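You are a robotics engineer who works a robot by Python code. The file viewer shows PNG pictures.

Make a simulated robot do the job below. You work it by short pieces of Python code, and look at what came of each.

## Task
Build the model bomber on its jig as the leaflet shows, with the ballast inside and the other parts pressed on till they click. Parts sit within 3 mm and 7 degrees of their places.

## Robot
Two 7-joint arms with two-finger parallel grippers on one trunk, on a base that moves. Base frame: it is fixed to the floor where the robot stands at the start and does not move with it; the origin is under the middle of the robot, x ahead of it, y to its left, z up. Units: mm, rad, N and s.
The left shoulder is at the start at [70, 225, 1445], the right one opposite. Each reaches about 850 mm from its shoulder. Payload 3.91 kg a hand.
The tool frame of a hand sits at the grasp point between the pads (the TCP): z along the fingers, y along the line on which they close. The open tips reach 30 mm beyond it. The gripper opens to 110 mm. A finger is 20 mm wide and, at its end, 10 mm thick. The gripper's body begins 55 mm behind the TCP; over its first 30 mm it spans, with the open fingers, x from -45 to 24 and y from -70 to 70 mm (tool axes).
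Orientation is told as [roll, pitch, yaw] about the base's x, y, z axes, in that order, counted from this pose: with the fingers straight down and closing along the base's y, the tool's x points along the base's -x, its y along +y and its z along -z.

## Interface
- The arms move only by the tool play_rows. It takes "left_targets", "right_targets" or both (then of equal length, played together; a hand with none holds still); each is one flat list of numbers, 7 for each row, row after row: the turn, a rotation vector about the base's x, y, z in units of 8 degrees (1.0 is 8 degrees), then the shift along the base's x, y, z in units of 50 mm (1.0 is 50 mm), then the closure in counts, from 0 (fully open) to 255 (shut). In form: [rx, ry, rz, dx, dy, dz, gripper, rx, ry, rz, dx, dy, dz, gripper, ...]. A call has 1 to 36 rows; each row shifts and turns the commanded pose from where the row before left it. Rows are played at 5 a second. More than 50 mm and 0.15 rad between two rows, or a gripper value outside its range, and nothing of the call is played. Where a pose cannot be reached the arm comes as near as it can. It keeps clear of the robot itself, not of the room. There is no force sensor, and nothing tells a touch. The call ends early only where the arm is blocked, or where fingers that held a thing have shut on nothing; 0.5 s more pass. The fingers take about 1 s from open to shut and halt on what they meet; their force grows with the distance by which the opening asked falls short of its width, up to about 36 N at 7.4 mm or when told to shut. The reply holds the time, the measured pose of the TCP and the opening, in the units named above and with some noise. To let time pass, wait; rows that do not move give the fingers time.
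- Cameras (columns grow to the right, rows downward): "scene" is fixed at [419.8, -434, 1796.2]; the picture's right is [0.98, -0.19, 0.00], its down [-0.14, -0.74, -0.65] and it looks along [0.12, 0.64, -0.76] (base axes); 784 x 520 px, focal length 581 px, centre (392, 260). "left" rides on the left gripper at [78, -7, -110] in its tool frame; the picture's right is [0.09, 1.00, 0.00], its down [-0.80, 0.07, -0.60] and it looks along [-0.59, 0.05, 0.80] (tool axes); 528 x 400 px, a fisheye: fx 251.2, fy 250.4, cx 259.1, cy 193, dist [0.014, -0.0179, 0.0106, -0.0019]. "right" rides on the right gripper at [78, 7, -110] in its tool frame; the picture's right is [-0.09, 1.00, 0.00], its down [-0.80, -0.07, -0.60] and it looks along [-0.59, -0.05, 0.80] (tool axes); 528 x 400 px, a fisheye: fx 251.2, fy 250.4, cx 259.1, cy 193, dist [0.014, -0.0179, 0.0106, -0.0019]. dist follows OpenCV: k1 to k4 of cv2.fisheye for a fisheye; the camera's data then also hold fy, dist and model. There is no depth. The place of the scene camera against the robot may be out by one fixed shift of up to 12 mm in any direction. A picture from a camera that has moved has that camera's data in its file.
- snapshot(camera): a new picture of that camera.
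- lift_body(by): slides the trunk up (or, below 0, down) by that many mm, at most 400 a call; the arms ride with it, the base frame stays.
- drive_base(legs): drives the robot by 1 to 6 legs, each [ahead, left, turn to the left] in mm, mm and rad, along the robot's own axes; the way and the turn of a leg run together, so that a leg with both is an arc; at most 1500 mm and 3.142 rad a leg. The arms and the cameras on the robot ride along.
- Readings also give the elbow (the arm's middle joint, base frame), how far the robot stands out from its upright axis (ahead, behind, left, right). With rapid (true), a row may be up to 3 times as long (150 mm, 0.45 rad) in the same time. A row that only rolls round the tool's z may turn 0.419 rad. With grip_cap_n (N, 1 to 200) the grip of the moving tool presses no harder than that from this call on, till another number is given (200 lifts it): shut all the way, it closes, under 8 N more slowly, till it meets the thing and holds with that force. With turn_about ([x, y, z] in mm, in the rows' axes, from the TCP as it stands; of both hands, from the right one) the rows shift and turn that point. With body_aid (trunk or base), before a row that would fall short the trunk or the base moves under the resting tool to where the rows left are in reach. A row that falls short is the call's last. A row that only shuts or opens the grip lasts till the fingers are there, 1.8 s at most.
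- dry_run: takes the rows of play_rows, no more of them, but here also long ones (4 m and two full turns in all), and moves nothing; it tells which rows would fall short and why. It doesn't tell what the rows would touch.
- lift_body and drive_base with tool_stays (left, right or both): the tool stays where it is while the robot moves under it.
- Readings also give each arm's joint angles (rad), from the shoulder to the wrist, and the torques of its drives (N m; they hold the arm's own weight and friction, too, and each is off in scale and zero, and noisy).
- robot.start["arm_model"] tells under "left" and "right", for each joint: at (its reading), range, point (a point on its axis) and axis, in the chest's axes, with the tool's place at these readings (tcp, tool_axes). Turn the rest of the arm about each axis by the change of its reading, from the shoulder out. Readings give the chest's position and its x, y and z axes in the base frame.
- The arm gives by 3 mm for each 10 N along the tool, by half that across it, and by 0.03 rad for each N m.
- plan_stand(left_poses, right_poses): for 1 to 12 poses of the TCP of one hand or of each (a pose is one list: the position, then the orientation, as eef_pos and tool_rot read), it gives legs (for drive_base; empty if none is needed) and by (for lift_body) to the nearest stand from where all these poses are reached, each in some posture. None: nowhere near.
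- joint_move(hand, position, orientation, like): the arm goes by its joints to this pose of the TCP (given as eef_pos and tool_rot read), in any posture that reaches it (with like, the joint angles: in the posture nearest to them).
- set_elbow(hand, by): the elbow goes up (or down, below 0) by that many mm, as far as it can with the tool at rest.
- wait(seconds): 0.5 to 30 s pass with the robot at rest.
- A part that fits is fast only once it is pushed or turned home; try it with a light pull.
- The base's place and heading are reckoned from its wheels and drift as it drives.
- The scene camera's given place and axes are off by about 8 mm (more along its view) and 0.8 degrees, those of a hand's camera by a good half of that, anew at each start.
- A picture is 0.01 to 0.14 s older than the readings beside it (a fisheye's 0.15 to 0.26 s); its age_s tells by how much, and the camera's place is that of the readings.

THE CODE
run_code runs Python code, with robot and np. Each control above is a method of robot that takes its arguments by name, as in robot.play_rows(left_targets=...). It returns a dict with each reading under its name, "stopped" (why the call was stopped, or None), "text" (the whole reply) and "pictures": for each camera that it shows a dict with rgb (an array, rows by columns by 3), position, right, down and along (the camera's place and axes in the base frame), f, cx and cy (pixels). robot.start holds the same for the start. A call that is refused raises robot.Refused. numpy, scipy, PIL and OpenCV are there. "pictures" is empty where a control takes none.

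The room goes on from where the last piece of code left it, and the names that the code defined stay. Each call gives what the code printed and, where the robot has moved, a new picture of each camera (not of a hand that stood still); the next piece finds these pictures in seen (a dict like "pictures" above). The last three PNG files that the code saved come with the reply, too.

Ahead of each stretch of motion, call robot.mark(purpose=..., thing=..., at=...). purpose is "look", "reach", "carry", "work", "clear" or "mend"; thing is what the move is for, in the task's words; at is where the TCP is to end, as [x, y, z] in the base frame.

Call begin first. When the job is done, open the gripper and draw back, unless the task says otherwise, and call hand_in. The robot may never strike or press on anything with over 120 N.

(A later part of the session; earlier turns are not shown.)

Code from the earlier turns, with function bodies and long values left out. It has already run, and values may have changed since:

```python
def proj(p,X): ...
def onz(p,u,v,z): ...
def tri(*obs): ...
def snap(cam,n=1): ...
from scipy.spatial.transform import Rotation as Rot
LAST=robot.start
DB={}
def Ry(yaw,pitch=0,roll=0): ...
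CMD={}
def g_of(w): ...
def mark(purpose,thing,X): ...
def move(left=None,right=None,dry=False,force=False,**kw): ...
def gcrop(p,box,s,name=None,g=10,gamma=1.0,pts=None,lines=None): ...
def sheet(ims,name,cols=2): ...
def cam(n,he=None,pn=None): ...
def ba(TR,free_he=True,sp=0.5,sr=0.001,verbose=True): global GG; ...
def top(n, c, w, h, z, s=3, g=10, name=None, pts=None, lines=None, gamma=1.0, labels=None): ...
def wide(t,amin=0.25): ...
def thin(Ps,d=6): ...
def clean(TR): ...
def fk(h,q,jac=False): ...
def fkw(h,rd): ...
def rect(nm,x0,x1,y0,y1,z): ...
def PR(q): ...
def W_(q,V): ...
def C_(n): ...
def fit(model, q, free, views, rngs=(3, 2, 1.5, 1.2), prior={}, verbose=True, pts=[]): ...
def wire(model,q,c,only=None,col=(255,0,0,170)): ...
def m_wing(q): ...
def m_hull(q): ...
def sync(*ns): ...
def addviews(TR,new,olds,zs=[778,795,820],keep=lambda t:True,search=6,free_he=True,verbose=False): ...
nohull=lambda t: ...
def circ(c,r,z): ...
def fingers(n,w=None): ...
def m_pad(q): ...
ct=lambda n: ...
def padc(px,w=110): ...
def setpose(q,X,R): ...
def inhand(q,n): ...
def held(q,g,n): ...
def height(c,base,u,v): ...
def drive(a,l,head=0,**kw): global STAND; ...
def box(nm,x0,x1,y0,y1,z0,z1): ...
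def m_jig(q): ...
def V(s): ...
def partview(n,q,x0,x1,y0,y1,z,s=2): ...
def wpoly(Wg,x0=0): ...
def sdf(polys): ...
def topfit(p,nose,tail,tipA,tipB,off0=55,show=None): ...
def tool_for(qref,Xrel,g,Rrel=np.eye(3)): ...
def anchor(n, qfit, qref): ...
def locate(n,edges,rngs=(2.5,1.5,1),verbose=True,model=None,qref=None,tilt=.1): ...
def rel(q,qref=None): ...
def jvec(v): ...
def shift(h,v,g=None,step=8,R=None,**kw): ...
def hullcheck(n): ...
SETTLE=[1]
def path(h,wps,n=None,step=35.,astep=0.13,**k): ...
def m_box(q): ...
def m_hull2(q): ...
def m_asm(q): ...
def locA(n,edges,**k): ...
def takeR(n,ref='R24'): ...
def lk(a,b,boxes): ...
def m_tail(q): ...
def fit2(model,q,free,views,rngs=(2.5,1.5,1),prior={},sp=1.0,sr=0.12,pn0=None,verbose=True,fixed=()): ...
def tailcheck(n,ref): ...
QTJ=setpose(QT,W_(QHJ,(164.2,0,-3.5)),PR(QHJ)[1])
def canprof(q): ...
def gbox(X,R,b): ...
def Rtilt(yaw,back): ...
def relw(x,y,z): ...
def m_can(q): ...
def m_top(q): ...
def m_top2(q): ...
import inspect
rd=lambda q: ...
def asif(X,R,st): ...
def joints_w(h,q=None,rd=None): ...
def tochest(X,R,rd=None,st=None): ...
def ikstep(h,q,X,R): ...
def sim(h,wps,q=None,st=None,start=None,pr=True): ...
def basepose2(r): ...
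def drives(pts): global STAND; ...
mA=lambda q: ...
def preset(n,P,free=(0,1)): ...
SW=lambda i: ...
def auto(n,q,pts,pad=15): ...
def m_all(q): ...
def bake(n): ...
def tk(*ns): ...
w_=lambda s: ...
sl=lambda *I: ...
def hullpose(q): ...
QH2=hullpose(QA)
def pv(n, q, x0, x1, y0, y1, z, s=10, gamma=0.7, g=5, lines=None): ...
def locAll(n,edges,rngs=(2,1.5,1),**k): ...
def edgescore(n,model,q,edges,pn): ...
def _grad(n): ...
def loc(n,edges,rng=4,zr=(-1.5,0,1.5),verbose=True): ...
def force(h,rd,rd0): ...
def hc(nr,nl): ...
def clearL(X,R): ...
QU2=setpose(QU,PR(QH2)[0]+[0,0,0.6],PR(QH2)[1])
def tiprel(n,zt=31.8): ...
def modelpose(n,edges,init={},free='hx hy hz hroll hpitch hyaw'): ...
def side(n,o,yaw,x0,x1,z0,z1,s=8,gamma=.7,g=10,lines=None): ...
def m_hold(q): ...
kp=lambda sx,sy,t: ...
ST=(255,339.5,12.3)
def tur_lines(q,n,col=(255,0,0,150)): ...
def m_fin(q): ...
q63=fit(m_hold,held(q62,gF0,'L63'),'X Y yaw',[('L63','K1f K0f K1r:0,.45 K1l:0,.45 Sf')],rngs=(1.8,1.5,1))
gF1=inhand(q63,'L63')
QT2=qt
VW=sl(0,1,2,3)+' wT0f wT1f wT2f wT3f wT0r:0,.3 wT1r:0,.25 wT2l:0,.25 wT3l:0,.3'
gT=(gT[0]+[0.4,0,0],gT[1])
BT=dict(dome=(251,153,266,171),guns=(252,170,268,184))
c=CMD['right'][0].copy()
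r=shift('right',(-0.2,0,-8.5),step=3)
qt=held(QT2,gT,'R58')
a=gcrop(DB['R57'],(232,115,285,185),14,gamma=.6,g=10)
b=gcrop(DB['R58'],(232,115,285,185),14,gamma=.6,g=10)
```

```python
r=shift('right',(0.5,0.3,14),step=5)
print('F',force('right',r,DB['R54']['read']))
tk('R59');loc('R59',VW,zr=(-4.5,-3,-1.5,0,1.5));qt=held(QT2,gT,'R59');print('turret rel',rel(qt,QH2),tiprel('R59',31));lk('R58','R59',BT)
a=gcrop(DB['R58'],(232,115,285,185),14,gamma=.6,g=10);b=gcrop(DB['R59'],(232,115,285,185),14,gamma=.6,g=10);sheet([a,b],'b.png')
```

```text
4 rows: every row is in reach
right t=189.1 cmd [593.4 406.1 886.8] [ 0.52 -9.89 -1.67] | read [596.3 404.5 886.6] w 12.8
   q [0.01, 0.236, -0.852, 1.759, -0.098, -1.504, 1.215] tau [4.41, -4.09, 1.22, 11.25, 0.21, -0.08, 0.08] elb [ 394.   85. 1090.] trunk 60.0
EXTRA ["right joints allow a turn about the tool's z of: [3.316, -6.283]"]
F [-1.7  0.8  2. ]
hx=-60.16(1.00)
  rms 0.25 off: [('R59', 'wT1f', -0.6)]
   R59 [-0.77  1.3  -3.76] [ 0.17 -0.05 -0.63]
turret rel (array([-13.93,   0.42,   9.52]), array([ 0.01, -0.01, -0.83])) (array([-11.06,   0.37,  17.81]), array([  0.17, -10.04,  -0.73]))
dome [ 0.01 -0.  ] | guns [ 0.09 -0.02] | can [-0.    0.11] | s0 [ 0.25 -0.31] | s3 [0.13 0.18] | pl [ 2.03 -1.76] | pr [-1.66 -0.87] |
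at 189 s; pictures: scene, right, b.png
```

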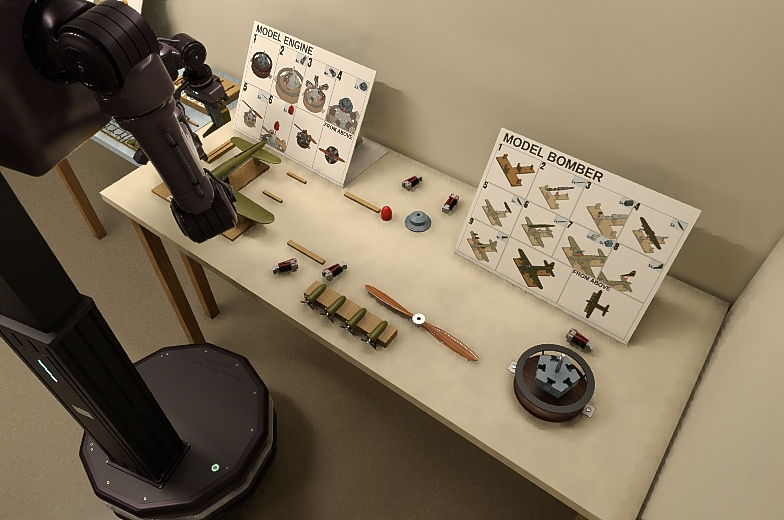

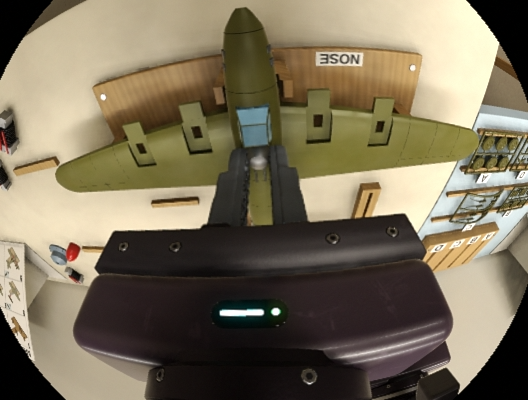

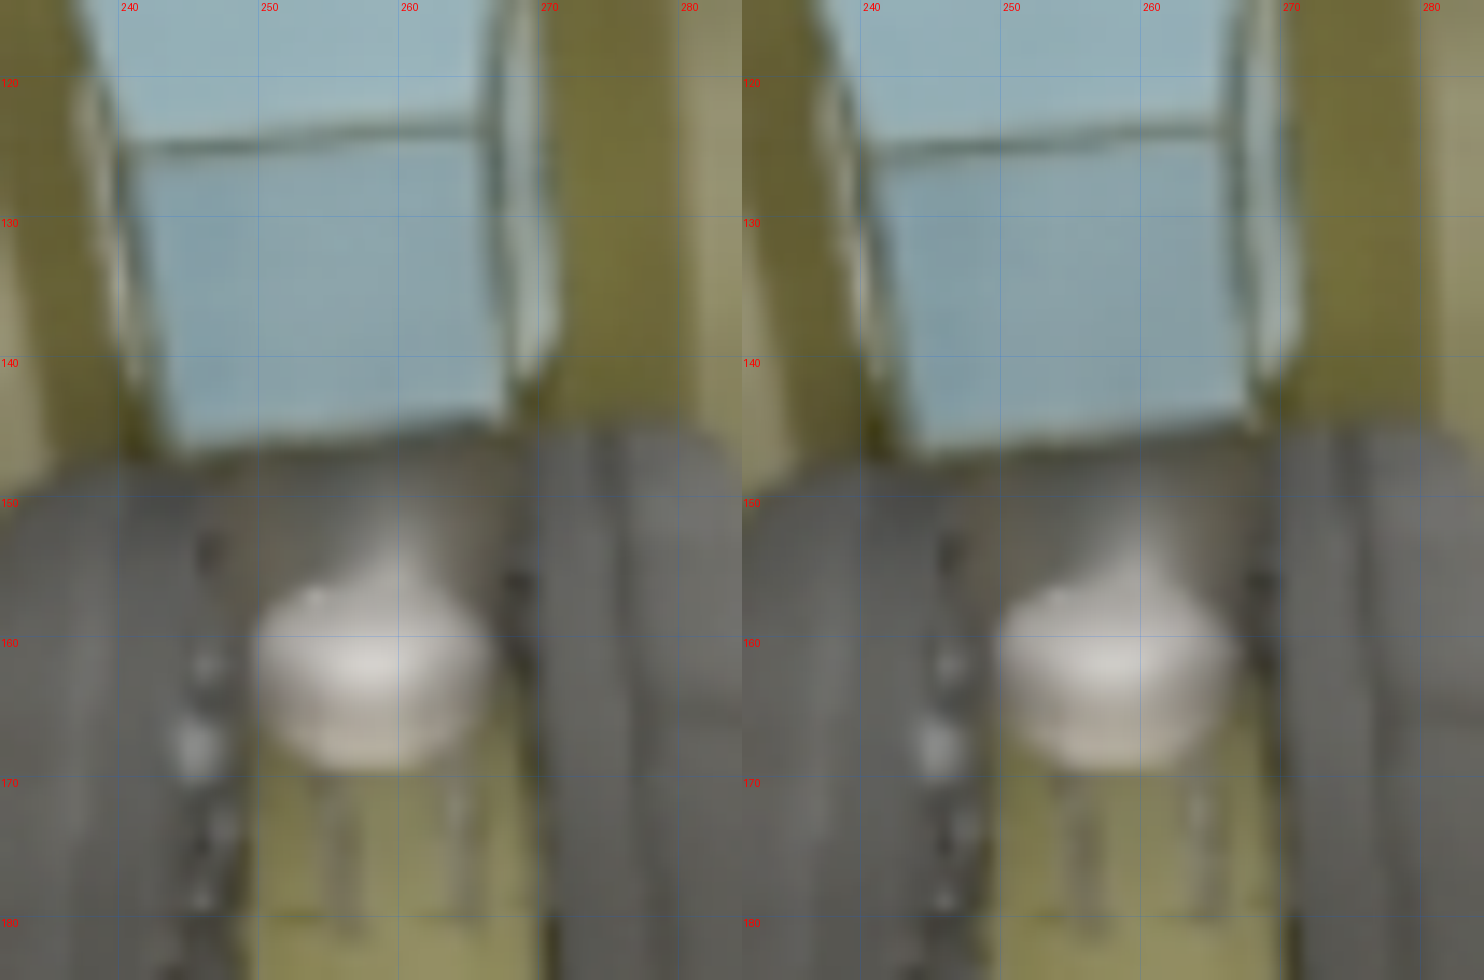

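```python
XE=np.array([535,-60,805.])
for n in DB:
    try:
        c=cam(n);uv=proj(c,XE);d=np.linalg.norm(c['position']-XE)
        if 0<uv[0]<528 and 0<uv[1]<400 and d<600 and (uv[1]<215 or uv[0]<80 or uv[0]>440) and np.hypot(uv[0]-261,uv[1]-197)<283: print(n,uv.round(0),round(d),c['position'].round(0),end=' | ')
    except Exception as e: pass
SCc=snap('scene',10);gcrop(SCc,(295,272,405,358),14,'a.png',gamma=.8)
ims=[]
for n in('L4','L7','L1','R24'):
    u,v=proj(cam(n),XE).astype(int);u=int(np.clip(u,80,448));v=int(np.clip(v,70,330));ims.append(gcrop(DB[n],(u-80,v-70,u+80,v+70),5,gamma=.7,g=20))
sheet(ims,'b.png',2)
im=gcrop(DB['R47'],(20,90,215,245),7,gamma=.8,g=0).rotate(180);im.save('c.png')
```

```text
L0 [331.  81.] 276 [ 452.  -91. 1067.] | R0 [519. 118.] 554 [ 153. -333. 1100.] | L1 [248.  29.] 262 [ 539.  -49. 1066.] | R1 [497.  90.] 474 [ 483. -427. 1100.] | L2 [294.  17.] 272 [ 566.  -84. 1074.] | R2 [487. 133.] 491 [ 475. -447. 1102.] | L3 [323.   6.] 154 [566. -85. 954.] | L4 [440. 208.] 269 [ 722. -178.  959.] | L5 [459. 236.] 247 [ 720. -177.  919.] | L6 [458. 236.] 248 [ 720. -178.  920.] | L7 [421. 185.] 293 [ 721. -178.  999.] | R8 [462. 135.] 339 [ 434. -293. 1030.] | R24 [ 41. 142.] 364 [ 481.  224. 1027.] | R25 [ 41. 142.] 364 [ 481.  224. 1027.] | R26 [ 41. 142.] 364 [ 481.  224. 1027.] | R27 [ 41. 142.] 364 [ 481.  224. 1027.] | R28 [ 41. 142.] 364 [ 481.  224. 1027.] | R29 [ 41. 142.] 364 [ 481.  224. 1027.] | R30 [ 41. 142.] 364 [ 481.  224. 1027.] | R31 [ 42. 143.] 365 [ 480.  224. 1028.] | R32 [111.   4.] 273 [ 566.   81. 1036.] | L31 [ 63. 173.] 375 [ 828.   -3. 1032.] | L32 [ 32. 315.] 500 [1005.    3.  965.] | L33 [ 29. 331.] 497 [1008.    9.  938.] | L34 [ 29. 331.] 497 [1008.    9.  938.] | L35 [ 40. 315.] 508 [1008.   11.  977.] | L36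 [ 41. 315.] 510 [1009.   12.  979.] |
at 189 s; pictures: a.png, b.png, c.png
```

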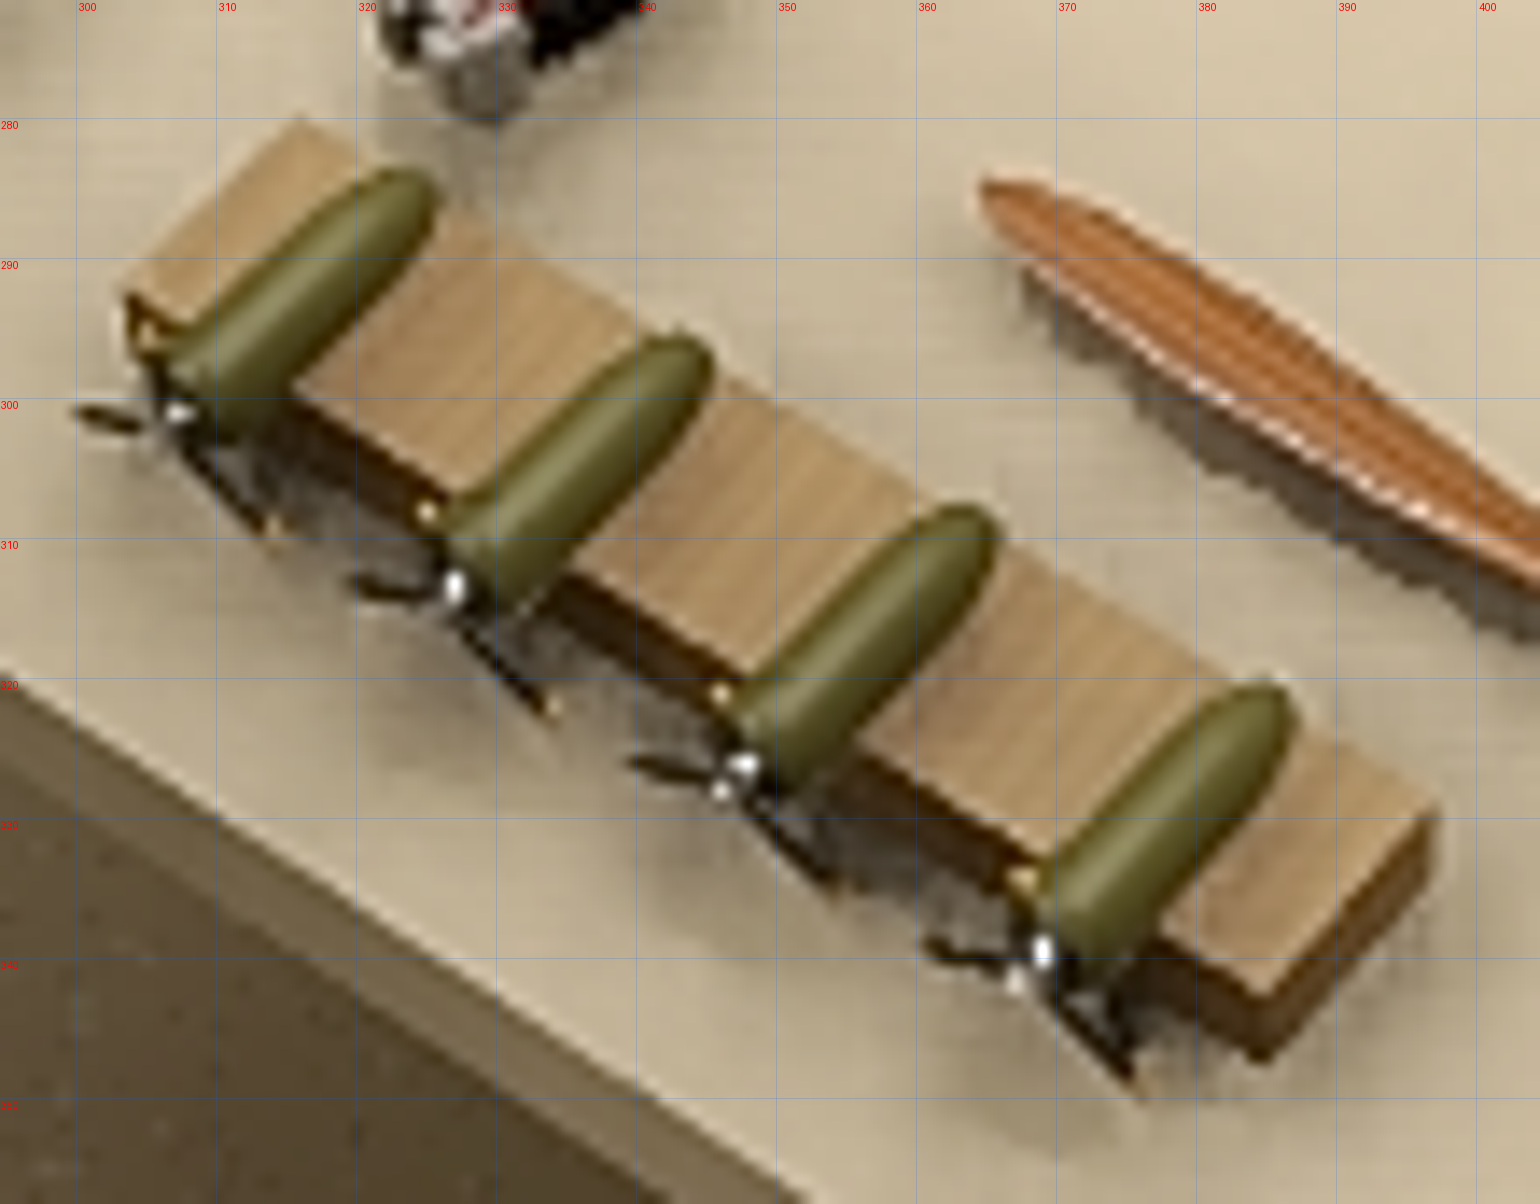

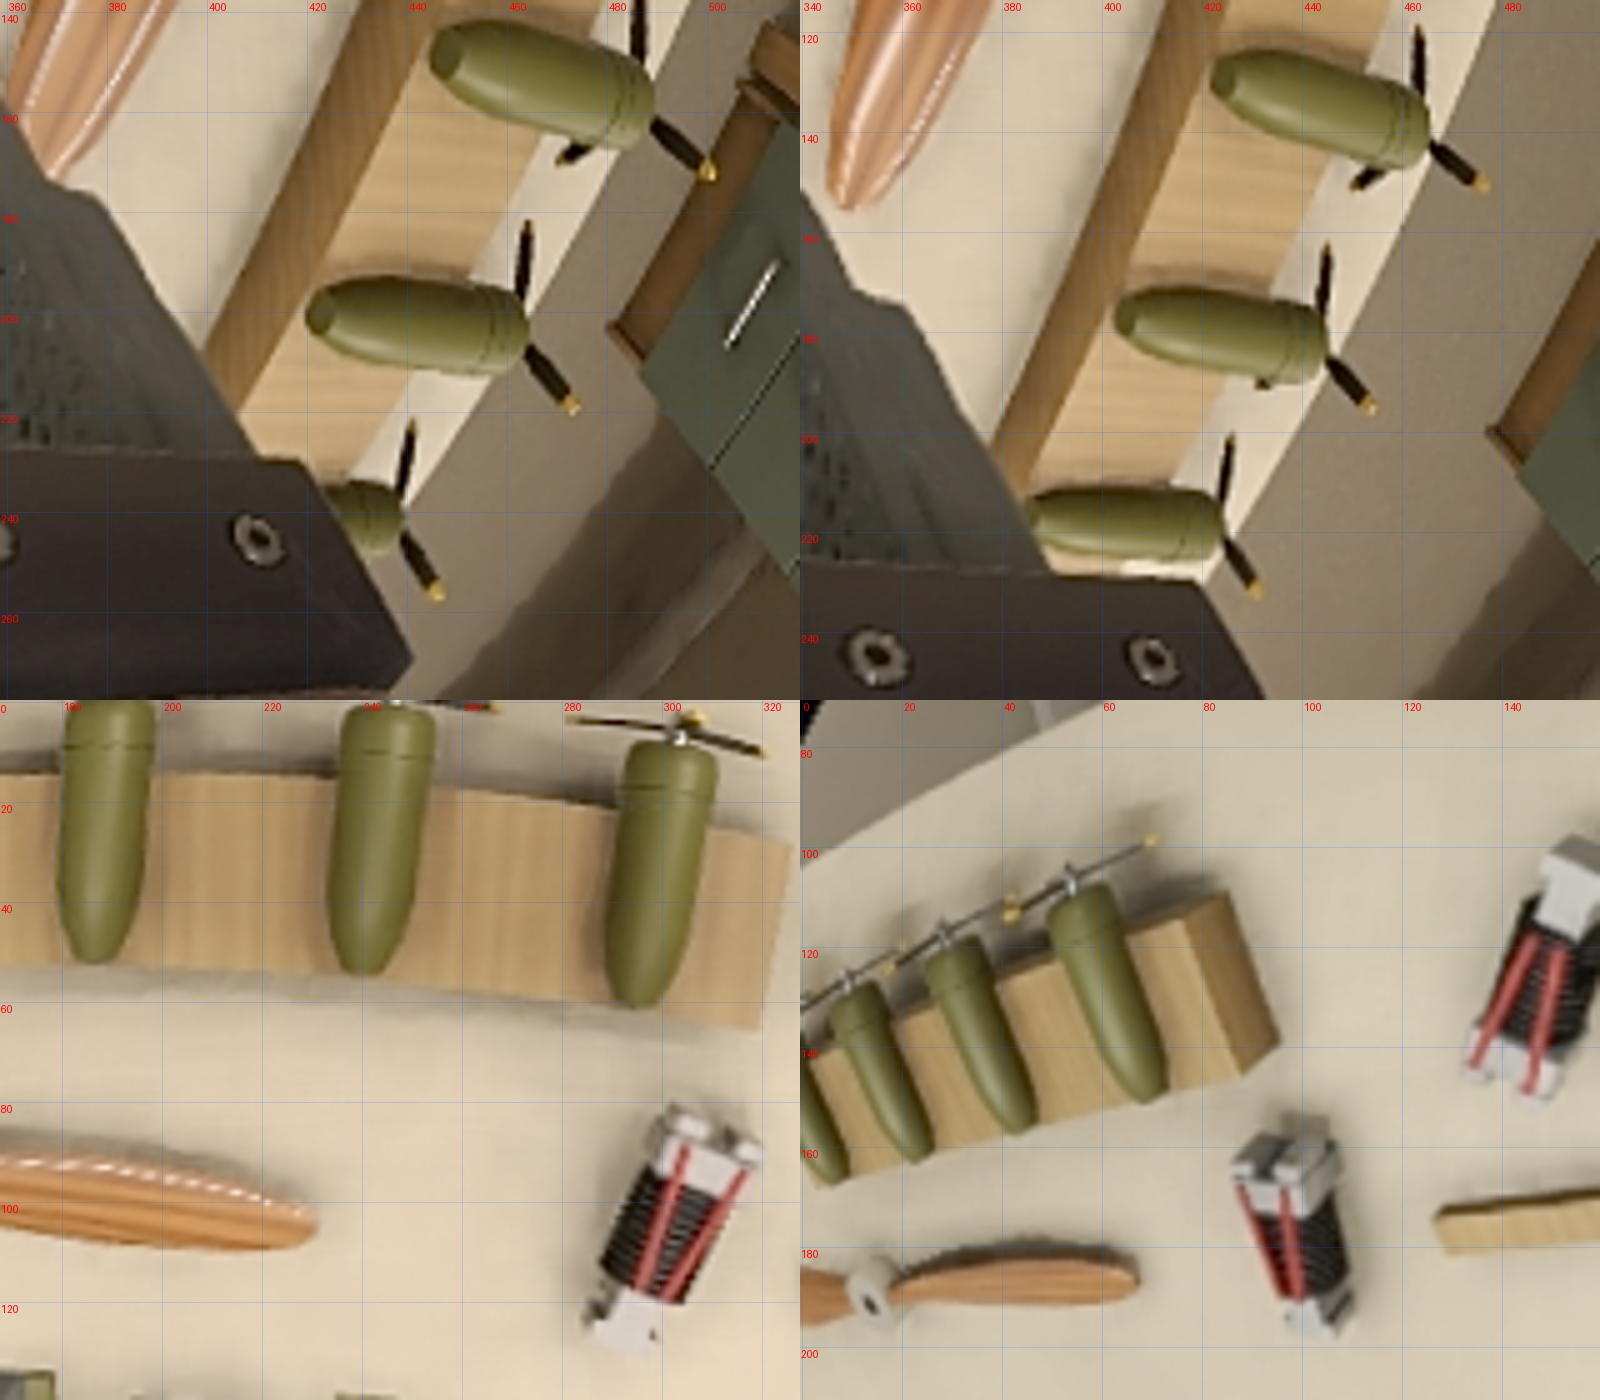

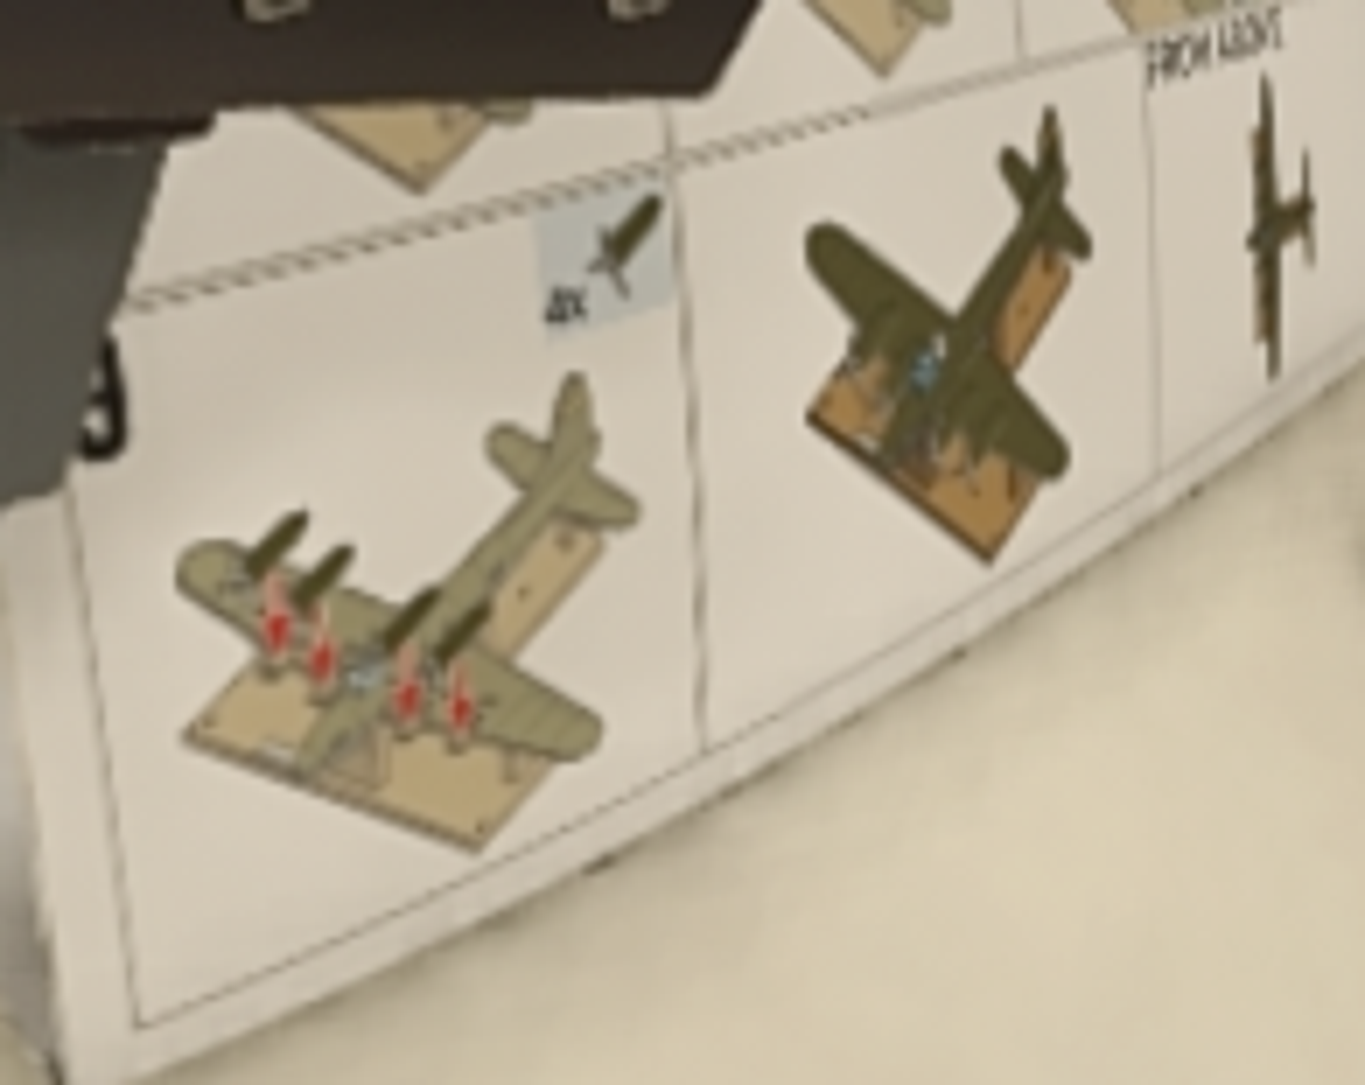

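```python
c31=cam('R31')
b0,b1=onz(c31,85,109,778.5),onz(c31,96,139,778.5);print('bottom',b0,b1)
for z in(795,798,801): print(z,onz(c31,77.5,114.5,z).round(1),onz(c31,88,146,z).round(1),onz(c31,5,167.5,z).round(1))
for z in(803,807): print('spinners',[onz(c31,u,v,z).round(1) for u,v in((53.5,103.5),(28,115.5),(9,125))],'tails',[onz(c31,u,v,z).round(1) for u,v in((70,151),(44,157.5),(23.5,163),(7,167.5))])
print(tri((cam('L1'),306,2.7),(cam('L4'),446,256)),tri((cam('L1'),294.5,61.3),(cam('L7'),385,218)),tri((cam('L1'),240.5,54.5),(cam('L4'),422,200.5)),tri((cam('L1'),186,52.5),(cam('L4'),447.5,149.5)))
top('L0',(540,-90),280,130,806,s=5.5,g=10,name='a.png')
top('R31',(540,-90),280,130,806,s=5.5,g=10,name='b.png')
for l in(-5,-65,-125,-185):
    for tl in(0,):
        print(l,end=' ');sim('right',[((590,330,905),Rtilt(-2,5)),((535,l,865),Rtilt(0,tl)),((535,l,830),Rtilt(0,tl))],st=ST+(1384,))
```

```text
bottom [518.503  11.749 778.5  ] [559.576  11.144 778.5  ]
795 [519.2  11.8 795. ] [560.3   8.7 795. ] [ 554.  -202.5  795. ]
798 [518.7  14.6 798. ] [559.3  11.4 798. ] [ 553. -197.  798.]
801 [518.1  17.3 801. ] [558.3  14.2 801. ] [ 552.1 -191.5  801. ]
spinners [array([495.1, -11.8, 803. ]), array([494.7, -67. , 803. ]), array([ 493.8, -119.2,  803. ])] tails [array([557.8, -16.5, 803. ]), array([556.3, -72. , 803. ]), array([ 554.7, -126.9,  803. ]), array([ 552.6, -181.4,  803. ])]
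spinners [array([494.8,  -7.6, 807. ]), array([494.4, -61.8, 807. ]), array([ 493.6, -113. ,  807. ])] tails [array([556.4, -12.2, 807. ]), array([555. , -66.8, 807. ]), array([ 553.4, -120.7,  807. ]), array([ 551.3, -174.1,  807. ])]
(array([503.502, -11.027, 825.672]), [0.2, 0.2]) (array([563.081, -11.399, 805.911]), [0.1, 0.1]) (array([562.029, -65.885, 802.511]), [0.3, 0.3]) (array([ 561.759, -121.239,  804.339]), [0.1, 0.1])
-5 [590 330 905] [-0.25  0.23 -0.53  1.96 -0.19 -1.57  1.01] err 0.000 elbow(rel) [  11. -283. -290.] j5(rel) [ 251. -128. -291.]
[535  -5 865] [-0.33 -0.37  0.99  1.97 -0.77 -1.45 -0.05] err 0.000 elbow(rel) [ -17. -132. -273.] j5(rel) [ 124. -377. -318.]
[535  -5 830] [-0.42 -0.27  0.87  1.86 -0.68 -1.33 -0.  ] err 0.000 elbow(rel) [ -41. -159. -273.] j5(rel) [ 125. -380. -344.]
-65 [590 330 905] [-0.25  0.23 -0.53  1.96 -0.19 -1.57  1.01] err 0.000 elbow(rel) [  11. -283. -290.] j5(rel) [ 251. -128. -291.]
[535 -65 865] [-0.16 -0.31  1.23  1.86 -0.8  -1.5  -0.23] err 0.000 elbow(rel) [  27. -153. -289.] j5(rel) [ 116. -423. -322.]
[535 -65 830] [-0.26 -0.24  1.1   1.75 -0.73 -1.38 -0.18] err 0.000 elbow(rel) [  -1. -172. -288.] j5(rel) [ 115. -426. -348.]
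-125 [590 330 905] [-0.25  0.23 -0.53  1.96 -0.19 -1.57  1.01] err 0.000 elbow(rel) [  11. -283. -290.] j5(rel) [ 251. -128. -291.]
[ 535 -125  865] [-0.06 -0.17  1.37  1.73 -0.8  -1.54 -0.36] err 0.000 elbow(rel) [  53. -194. -298.] j5(rel) [ 108. -473. -325.]
[ 535 -125  830] [-0.15 -0.13  1.26  1.62 -0.73 -1.41 -0.32] err 0.000 elbow(rel) [  27. -207. -297.] j5(rel) [ 107. -476. -350.]
-185 [590 330 905] [-0.25  0.23 -0.53  1.96 -0.19 -1.57  1.01] err 0.000 elbow(rel) [  11. -283. -290.] j5(rel) [ 251. -128. -291.]
[ 535 -185  865] [-0.02 -0.01  1.44  1.56 -0.78 -1.54 -0.45] err 0.000 elbow(rel) [  63. -243. -300.] j5(rel) [  99. -526. -325.]
[ 535 -185  830] [-0.1   0.03  1.35  1.45 -0.72 -1.42 -0.42] err 0.000 elbow(rel) [  41. -253. -298.] j5(rel) [  98. -528. -351.]
at 189 s; pictures: a.png, b.png
```

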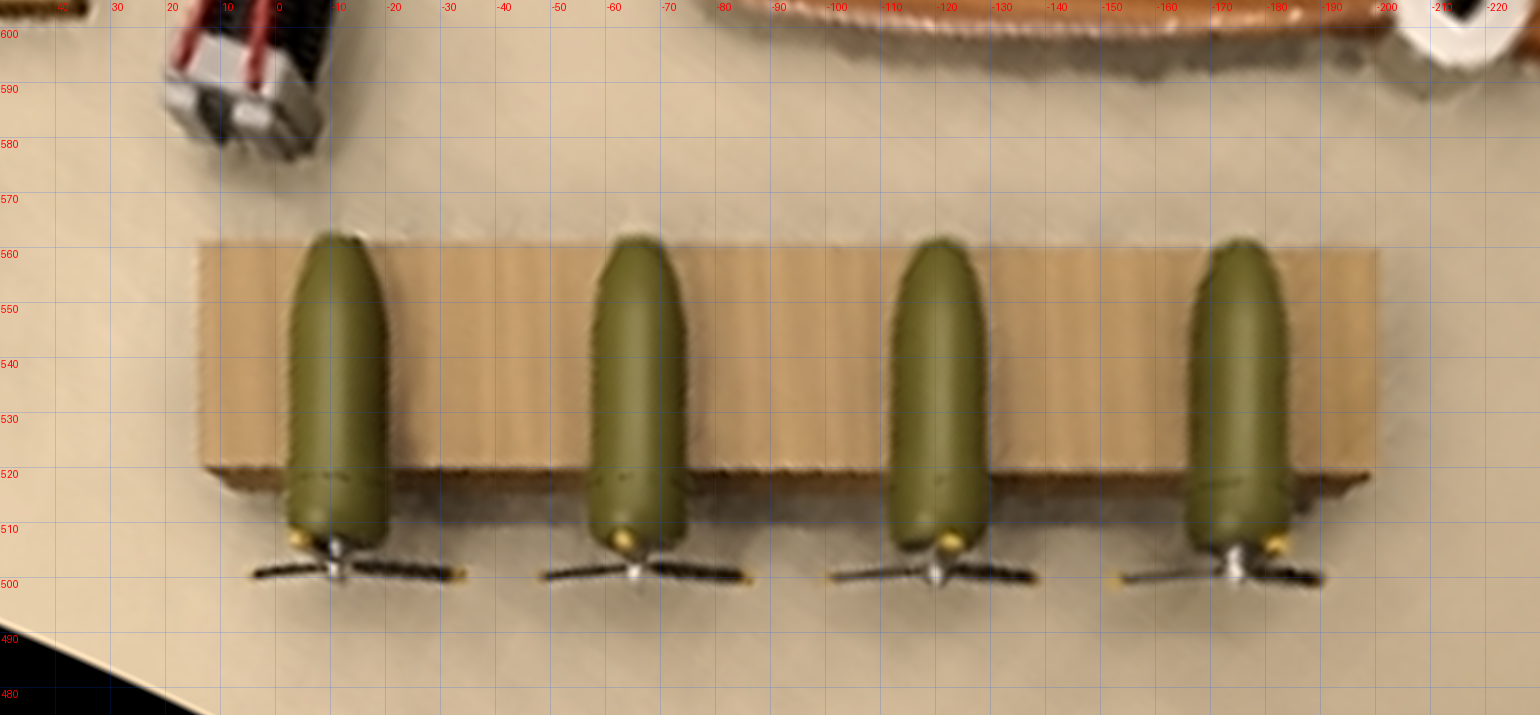

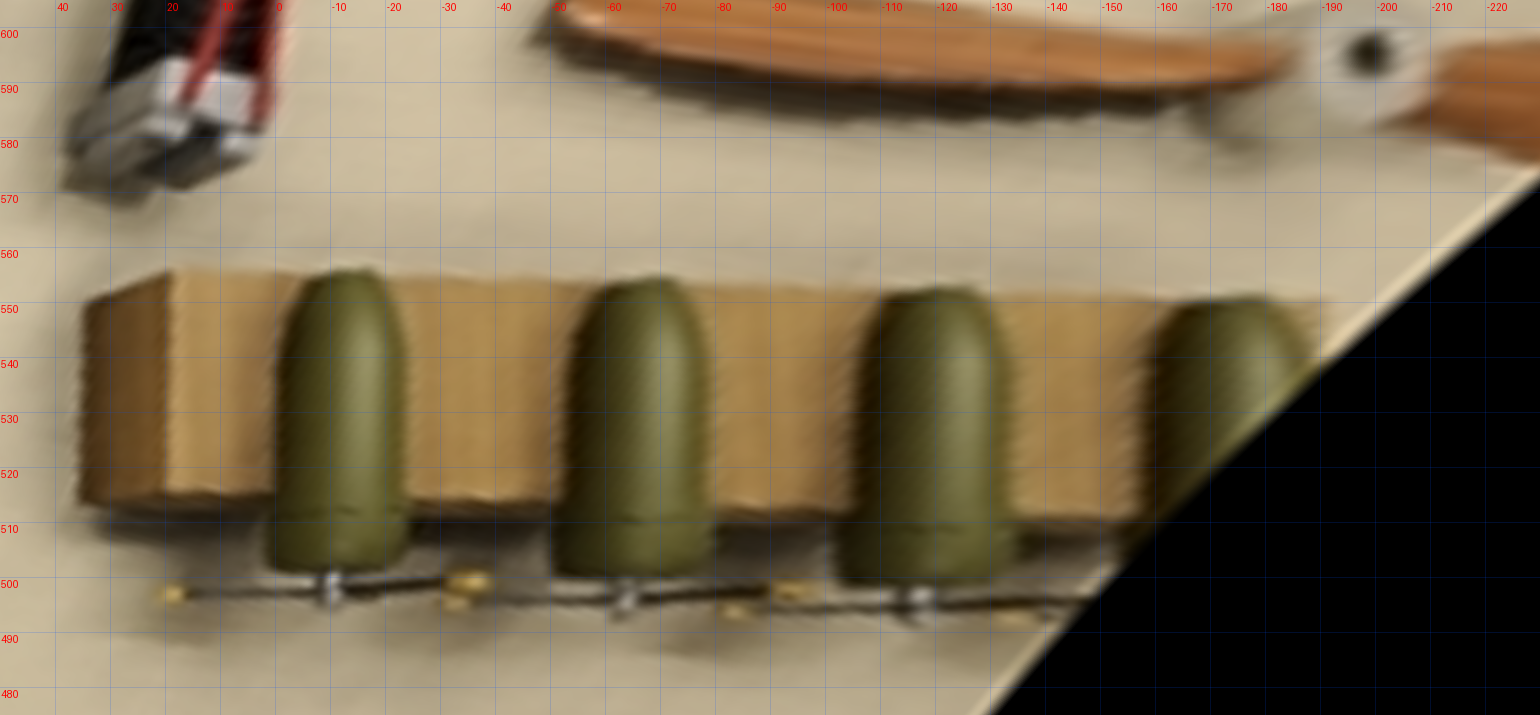

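```python
SETTLE[0]=0
r=shift('right',(-0.2,0,-5),step=3)
mark('clear','turret',CMD['right'][0]+[0,0,25])
r=move(right=[(None,None,g_of(28))])
tk('R60');loc('R60',VW);lk('R58','R60',{k:BT[k] for k in('dome','can','s0','s3','pl','pr')});sync('R60')
gF=gF1;QF=dict(q63);QF.update(t=4,zb=4)
XLh,RLh=tool_for(QH2,(154,0,21.5),gF);RLh=Rtilt(-1.3,8.2);print(XLh,CMD['left'][0])
XEh=np.array([528,-176,866.]);RE=Ry(-1)
c=CMD['right'][0].copy()
WR=[(c+[0,0,27],None,None),(c+[-8,-60,30],None,None),((560,20,895),Rtilt(-1,3),None),(XEh,RE,g_of(32))]
sim('right',[(w[0],w[1] if w[1] is not None else CMD['right'][1]) for w in WR]+[],st=ST+(1384,))
for l in(250,200,150,100,50,0,-50,-100): sim('right',[((600,l,895),Rtilt(-1,3))],st=ST+(1384,))
```

```text
3 rows: every row is in reach
right t=189.9 cmd [593.2 406.1 881.8] [ 0.52 -9.89 -1.67] | read [596.7 404.1 882.8] w 12.8
   q [0.009, 0.241, -0.855, 1.754, -0.096, -1.491, 1.216] tau [3.21, -2.16, 1.02, 8.53, 0.17, -0.21, 0.1] elb [ 400.   82. 1090.] trunk 60.0
EXTRA ["right joints allow a turn about the tool's z of: [3.316, -6.283]"]
1 rows: every row is in reach
right t=190.7 cmd [593.2 406.1 881.8] [ 0.52 -9.89 -1.67] | read [595.3 403.8 881.7] w 28.3
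   q [0.009, 0.243, -0.857, 1.752, -0.094, -1.489, 1.218] tau [4.09, -3.65, 2.88, 10.11, 0.2, 0.01, -0.02] elb [ 400.   82. 1090.] trunk 60.0
EXTRA ["right joints allow a turn about the tool's z of: [3.316, -6.283]"]
hx=-60.16(1.00)
  rms 0.19 off: []
   R60 [ 0.29  1.57 -0.26] [ 0.26  0.04 -0.86]
dome [-0.11  0.21] | can [-0.96  0.15] | s0 [1.12 2.9 ] | s3 [1.03 3.1 ] | pl [0.9  1.85] | pr [1.23 3.04] | 
sync right [ 5.52  3.27 -0.83] [ 0.13 -0.08 -0.91]
[775.254 404.16  901.984] [776.719 522.335 904.719]
[599. 409. 908.] [ 0.01  0.21 -0.84  1.81 -0.1  -1.57  1.21] err 0.000 elbow(rel) [  83. -274. -296.] j5(rel) [ 271.  -60. -292.]
[591. 349. 911.] [-0.15  0.33 -0.71  1.97 -0.12 -1.54  1.14] err 0.000 elbow(rel) [  39. -310. -287.] j5(rel) [ 246. -113. -288.]
[560  20 895] [-0.32 -0.43  0.93  2.08 -0.72 -1.49 -0.04] err 0.000 elbow(rel) [ -11. -116. -269.] j5(rel) [ 144. -355. -295.]
[ 528. -176.  866.] [-0.02 -0.04  1.46  1.6  -0.78 -1.55 -0.45] err 0.000 elbow(rel) [  62. -232. -300.] j5(rel) [  95. -515. -324.]
[600 250 895] [-0.43  0.12 -0.19  2.02 -0.32 -1.53  0.77] err 0.000 elbow(rel) [ -38. -259. -280.] j5(rel) [ 240. -197. -297.]
[600 200 895] [-0.5   0.03  0.02  2.06 -0.4  -1.5   0.64] err 0.000 elbow(rel) [ -60. -236. -272.] j5(rel) [ 225. -237. -295.]
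[600 150 895] [-0.52 -0.09  0.24  2.07 -0.51 -1.49  0.48] err 0.000 elbow(rel) [ -65. -202. -269.] j5(rel) [ 210. -275. -295.]
[600 100 895] [-0.46 -0.22  0.48  2.06 -0.62 -1.49  0.32] err 0.000 elbow(rel) [ -48. -168. -272.] j5(rel) [ 198. -312. -295.]
[600  50 895] [-0.33 -0.31  0.74  2.02 -0.72 -1.52  0.17] err 0.000 elbow(rel) [ -15. -148. -279.] j5(rel) [ 187. -349. -297.]
[600   0 895] [-0.18 -0.32  0.97  1.96 -0.81 -1.55  0.04] err 0.000 elbow(rel) [  24. -147. -287.] j5(rel) [ 178. -388. -300.]
[600 -50 895] [-0.05 -0.26  1.16  1.87 -0.88 -1.59 -0.07] err 0.000 elbow(rel) [  59. -166. -294.] j5(rel) [ 169. -430. -302.]
[ 600 -100  895] [ 0.04 -0.15  1.3   1.76 -0.94 -1.61 -0.13] err 0.000 elbow(rel) [  83. -199. -299.] j5(rel) [ 160. -474. -304.]
at 191 s; pictures: scene, right
```

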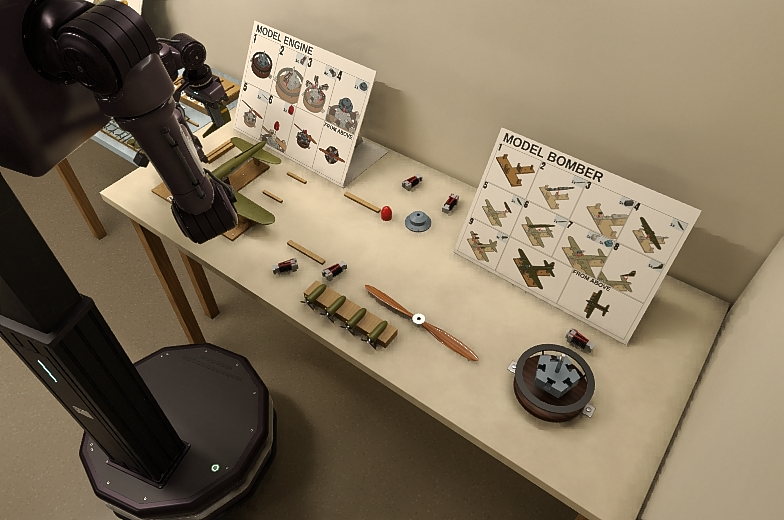

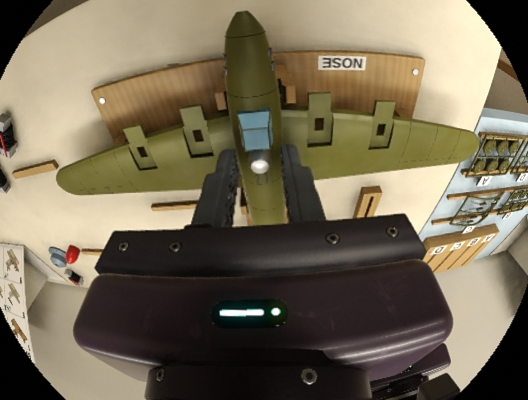

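```python
def simmin(h,wps,q,st):
    q=np.array(q);Q=[];Xp,Rp=fk(h,q)
    for X,R in wps:
        Xc,Rc=tochest(X,R,st=st)
        for t in np.linspace(0,1,16)[1:]:
            q,e=ikstep(h,q,Xp+(Xc-Xp)*t,Rot.from_rotvec(Rot.from_matrix(Rc@Rp.T).as_rotvec()*t).as_matrix()@Rp);Q.append(q.copy())
        Xp,Rp=Xc,Rc
    Q=np.array(Q);print('  end',q.round(2),'min q2 %.2f q6 %.2f max|q5| %.2f minq4 %.2f'%(Q[:,1].min(),Q[:,5].min(),np.abs(Q[:,4]).max(),Q[:,3].min()));return q
ELS=[-11,-66,-121,-176]
for S2 in[(150,390,12.3),(140,375,12.3),(150,370,6)]:
    print(S2);Rd=Rot.from_euler('z',12.3-S2[2],degrees=True).as_matrix();Xw=np.r_[255,339.5,0]+Rd@(np.array([528,-11,866.])-[S2[0],S2[1],0]);print(Xw)
    q=simmin('right',[(c+[0,0,27],CMD['right'][1]),(c+[25,-60,28],Rtilt(-2,7)),((670,130,885),Rtilt(-1,2)),(Xw,Rd@RE)],LAST['right_joint angles'],ST+(1384,))
    for i,l in enumerate(ELS):
        Xs=SW(3-i)+[-14,0,36];Xe=np.array([530,l,831.]);mid=(Xs+Xe)/2+[25,0,0];mid[2]=900 if i>1 else 912
        q=simmin('right',[(Xe,RE),(Xe+[0,0,45],RE),(mid,RE),(Xs+[0,-20,50 if i<2 else 25],RE),(Xs,RE)],q,S2+(1409,))
        if i<3:
            Xe[1]=ELS[i+1];q=simmin('right',[(Xs+[0,0,40],RE),(mid-[0,0,10],RE),(Xe+[0,0,35],RE)],q,S2+(1409,))
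```

```text
(150, 390, 12.3)
[633.  -61.5 866. ]
  end [-0.09 -0.11  0.98  1.69 -0.63 -1.55 -0.12] min q2 -0.16 q6 -1.58 max|q5| 0.63 minq4 1.69
  end [ 0.25 -0.13 -0.54  1.14 -0.11 -1.42  0.9 ] min q2 -0.13 q6 -1.61 max|q5| 0.62 minq4 1.14
  end [-0.06  0.04  1.04  1.48 -0.66 -1.46 -0.14] min q2 -0.13 q6 -1.58 max|q5| 0.66 minq4 1.15
  end [ 0.13 -0.04 -0.48  1.31 -0.2  -1.45  0.91] min q2 -0.12 q6 -1.61 max|q5| 0.68 minq4 1.31
  end [-0.02  0.18  1.11  1.32 -0.71 -1.44 -0.18] min q2 -0.10 q6 -1.58 max|q5| 0.71 minq4 1.32
  end [-0.03  0.04 -0.28  1.51 -0.27 -1.47  0.78] min q2 -0.09 q6 -1.58 max|q5| 0.73 minq4 1.19
  end [ 0.01  0.34  1.15  1.11 -0.71 -1.38 -0.23] min q2 -0.07 q6 -1.58 max|q5| 0.72 minq4 1.11
  end [-0.08  0.05 -0.14  1.56 -0.34 -1.46  0.71] min q2 -0.08 q6 -1.58 max|q5| 0.75 minq4 0.98
(140, 375, 12.3)
[643.  -46.5 866. ]
  end [-0.1  -0.1   0.92  1.69 -0.61 -1.55 -0.08] min q2 -0.15 q6 -1.58 max|q5| 0.61 minq4 1.69
  end [ 0.31 -0.17 -0.55  1.04 -0.1  -1.4   0.9 ] min q2 -0.17 q6 -1.61 max|q5| 0.61 minq4 1.04
  end [-0.06  0.03  0.99  1.49 -0.65 -1.46 -0.11] min q2 -0.17 q6 -1.59 max|q5| 0.65 minq4 1.05
  end [ 0.19 -0.07 -0.49  1.24 -0.18 -1.44  0.9 ] min q2 -0.10 q6 -1.61 max|q5| 0.67 minq4 1.24
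  end [-0.01  0.16  1.07  1.34 -0.7  -1.44 -0.15] min q2 -0.08 q6 -1.58 max|q5| 0.70 minq4 1.25
  end [ 0.02  0.02 -0.31  1.45 -0.25 -1.46  0.79] min q2 -0.08 q6 -1.58 max|q5| 0.72 minq4 1.21
  end [ 0.02  0.31  1.11  1.15 -0.71 -1.39 -0.2 ] min q2 -0.06 q6 -1.58 max|q5| 0.72 minq4 1.15
  end [-0.04  0.04 -0.17  1.51 -0.32 -1.46  0.72] min q2 -0.06 q6 -1.58 max|q5| 0.74 minq4 1.01
(150, 370, 6)
[672.526   2.28  866.   ]
  end [-0.11 -0.08  0.74  1.69 -0.6  -1.55 -0.02] min q2 -0.12 q6 -1.58 max|q5| 0.60 minq4 1.69
  end [ 0.36 -0.26 -0.64  0.92 -0.09 -1.36  0.89] min q2 -0.26 q6 -1.62 max|q5| 0.60 minq4 0.92
  end [-0.05  0.04  0.82  1.49 -0.65 -1.47 -0.05] min q2 -0.26 q6 -1.59 max|q5| 0.65 minq4 0.93
  end [ 0.24 -0.14 -0.6   1.14 -0.17 -1.42  0.9 ] min q2 -0.14 q6 -1.62 max|q5| 0.66 minq4 1.14
  end [ 0.01  0.15  0.91  1.35 -0.7  -1.44 -0.09] min q2 -0.14 q6 -1.59 max|q5| 0.70 minq4 1.15
  end [ 0.09 -0.01 -0.44  1.37 -0.24 -1.46  0.8 ] min q2 -0.05 q6 -1.58 max|q5| 0.72 minq4 1.22
  end [ 0.06  0.29  0.96  1.17 -0.72 -1.4  -0.15] min q2 -0.03 q6 -1.57 max|q5| 0.72 minq4 1.17
  end [ 0.03  0.02 -0.31  1.44 -0.31 -1.46  0.74] min q2 -0.04 q6 -1.58 max|q5| 0.74 minq4 1.03
at 191 s; pictures: none, as the robot has not moved
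```

```python
mark('carry','fin',XLh-[0,0,20])
SETTLE[0]=3
r=move(right=[(c+[0,0,34],None,None),(c+[25,-60,32],Rtilt(-2,8),None),((670,130,885),Rtilt(-1,2),None),((633,-61.5,856),RE,g_of(32))],left=[(XLh,RLh,None)],step=33)
tk('R61','L65')
lk('L64','L65',dict(fin=(262,58,282,100)))
qf=held(QF,gF,'L65');print(rel(qf,QH2))
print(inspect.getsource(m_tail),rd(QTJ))
gcrop(DB['L65'],(130,0,400,230),6,'a.png',gamma=.7,g=20,lines=wire(m_top2,QU2,'L65',col=(255,0,0,90))+wire(m_tail,QTJ,'L65',col=(0,0,255,110)))
gcrop(DB['L65'],(245,25,300,145),12,'b.png',gamma=.7,g=10)
```

```text
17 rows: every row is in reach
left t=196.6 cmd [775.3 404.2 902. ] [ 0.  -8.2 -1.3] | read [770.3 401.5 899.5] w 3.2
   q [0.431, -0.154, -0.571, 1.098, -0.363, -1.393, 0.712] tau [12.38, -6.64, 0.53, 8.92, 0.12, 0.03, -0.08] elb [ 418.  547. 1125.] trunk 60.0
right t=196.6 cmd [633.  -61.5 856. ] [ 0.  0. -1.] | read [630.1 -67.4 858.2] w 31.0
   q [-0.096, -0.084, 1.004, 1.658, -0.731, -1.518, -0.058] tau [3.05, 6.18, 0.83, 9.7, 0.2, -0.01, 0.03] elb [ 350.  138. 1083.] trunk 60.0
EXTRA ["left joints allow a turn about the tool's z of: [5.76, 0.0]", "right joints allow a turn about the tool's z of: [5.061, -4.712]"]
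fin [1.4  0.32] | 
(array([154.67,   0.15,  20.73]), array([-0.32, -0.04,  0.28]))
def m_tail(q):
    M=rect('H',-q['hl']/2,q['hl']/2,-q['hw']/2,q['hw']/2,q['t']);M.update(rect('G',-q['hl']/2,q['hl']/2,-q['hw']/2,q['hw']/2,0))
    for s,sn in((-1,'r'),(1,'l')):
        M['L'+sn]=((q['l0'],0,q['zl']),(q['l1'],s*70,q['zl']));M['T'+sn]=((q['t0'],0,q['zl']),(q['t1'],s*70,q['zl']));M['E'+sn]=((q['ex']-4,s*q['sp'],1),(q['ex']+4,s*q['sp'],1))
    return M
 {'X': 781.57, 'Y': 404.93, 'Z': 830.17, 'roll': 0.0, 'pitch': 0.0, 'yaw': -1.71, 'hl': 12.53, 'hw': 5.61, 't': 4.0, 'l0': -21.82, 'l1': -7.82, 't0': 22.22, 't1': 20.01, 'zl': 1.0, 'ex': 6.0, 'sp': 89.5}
at 197 s; pictures: scene, right, left, a.png, b.png
```

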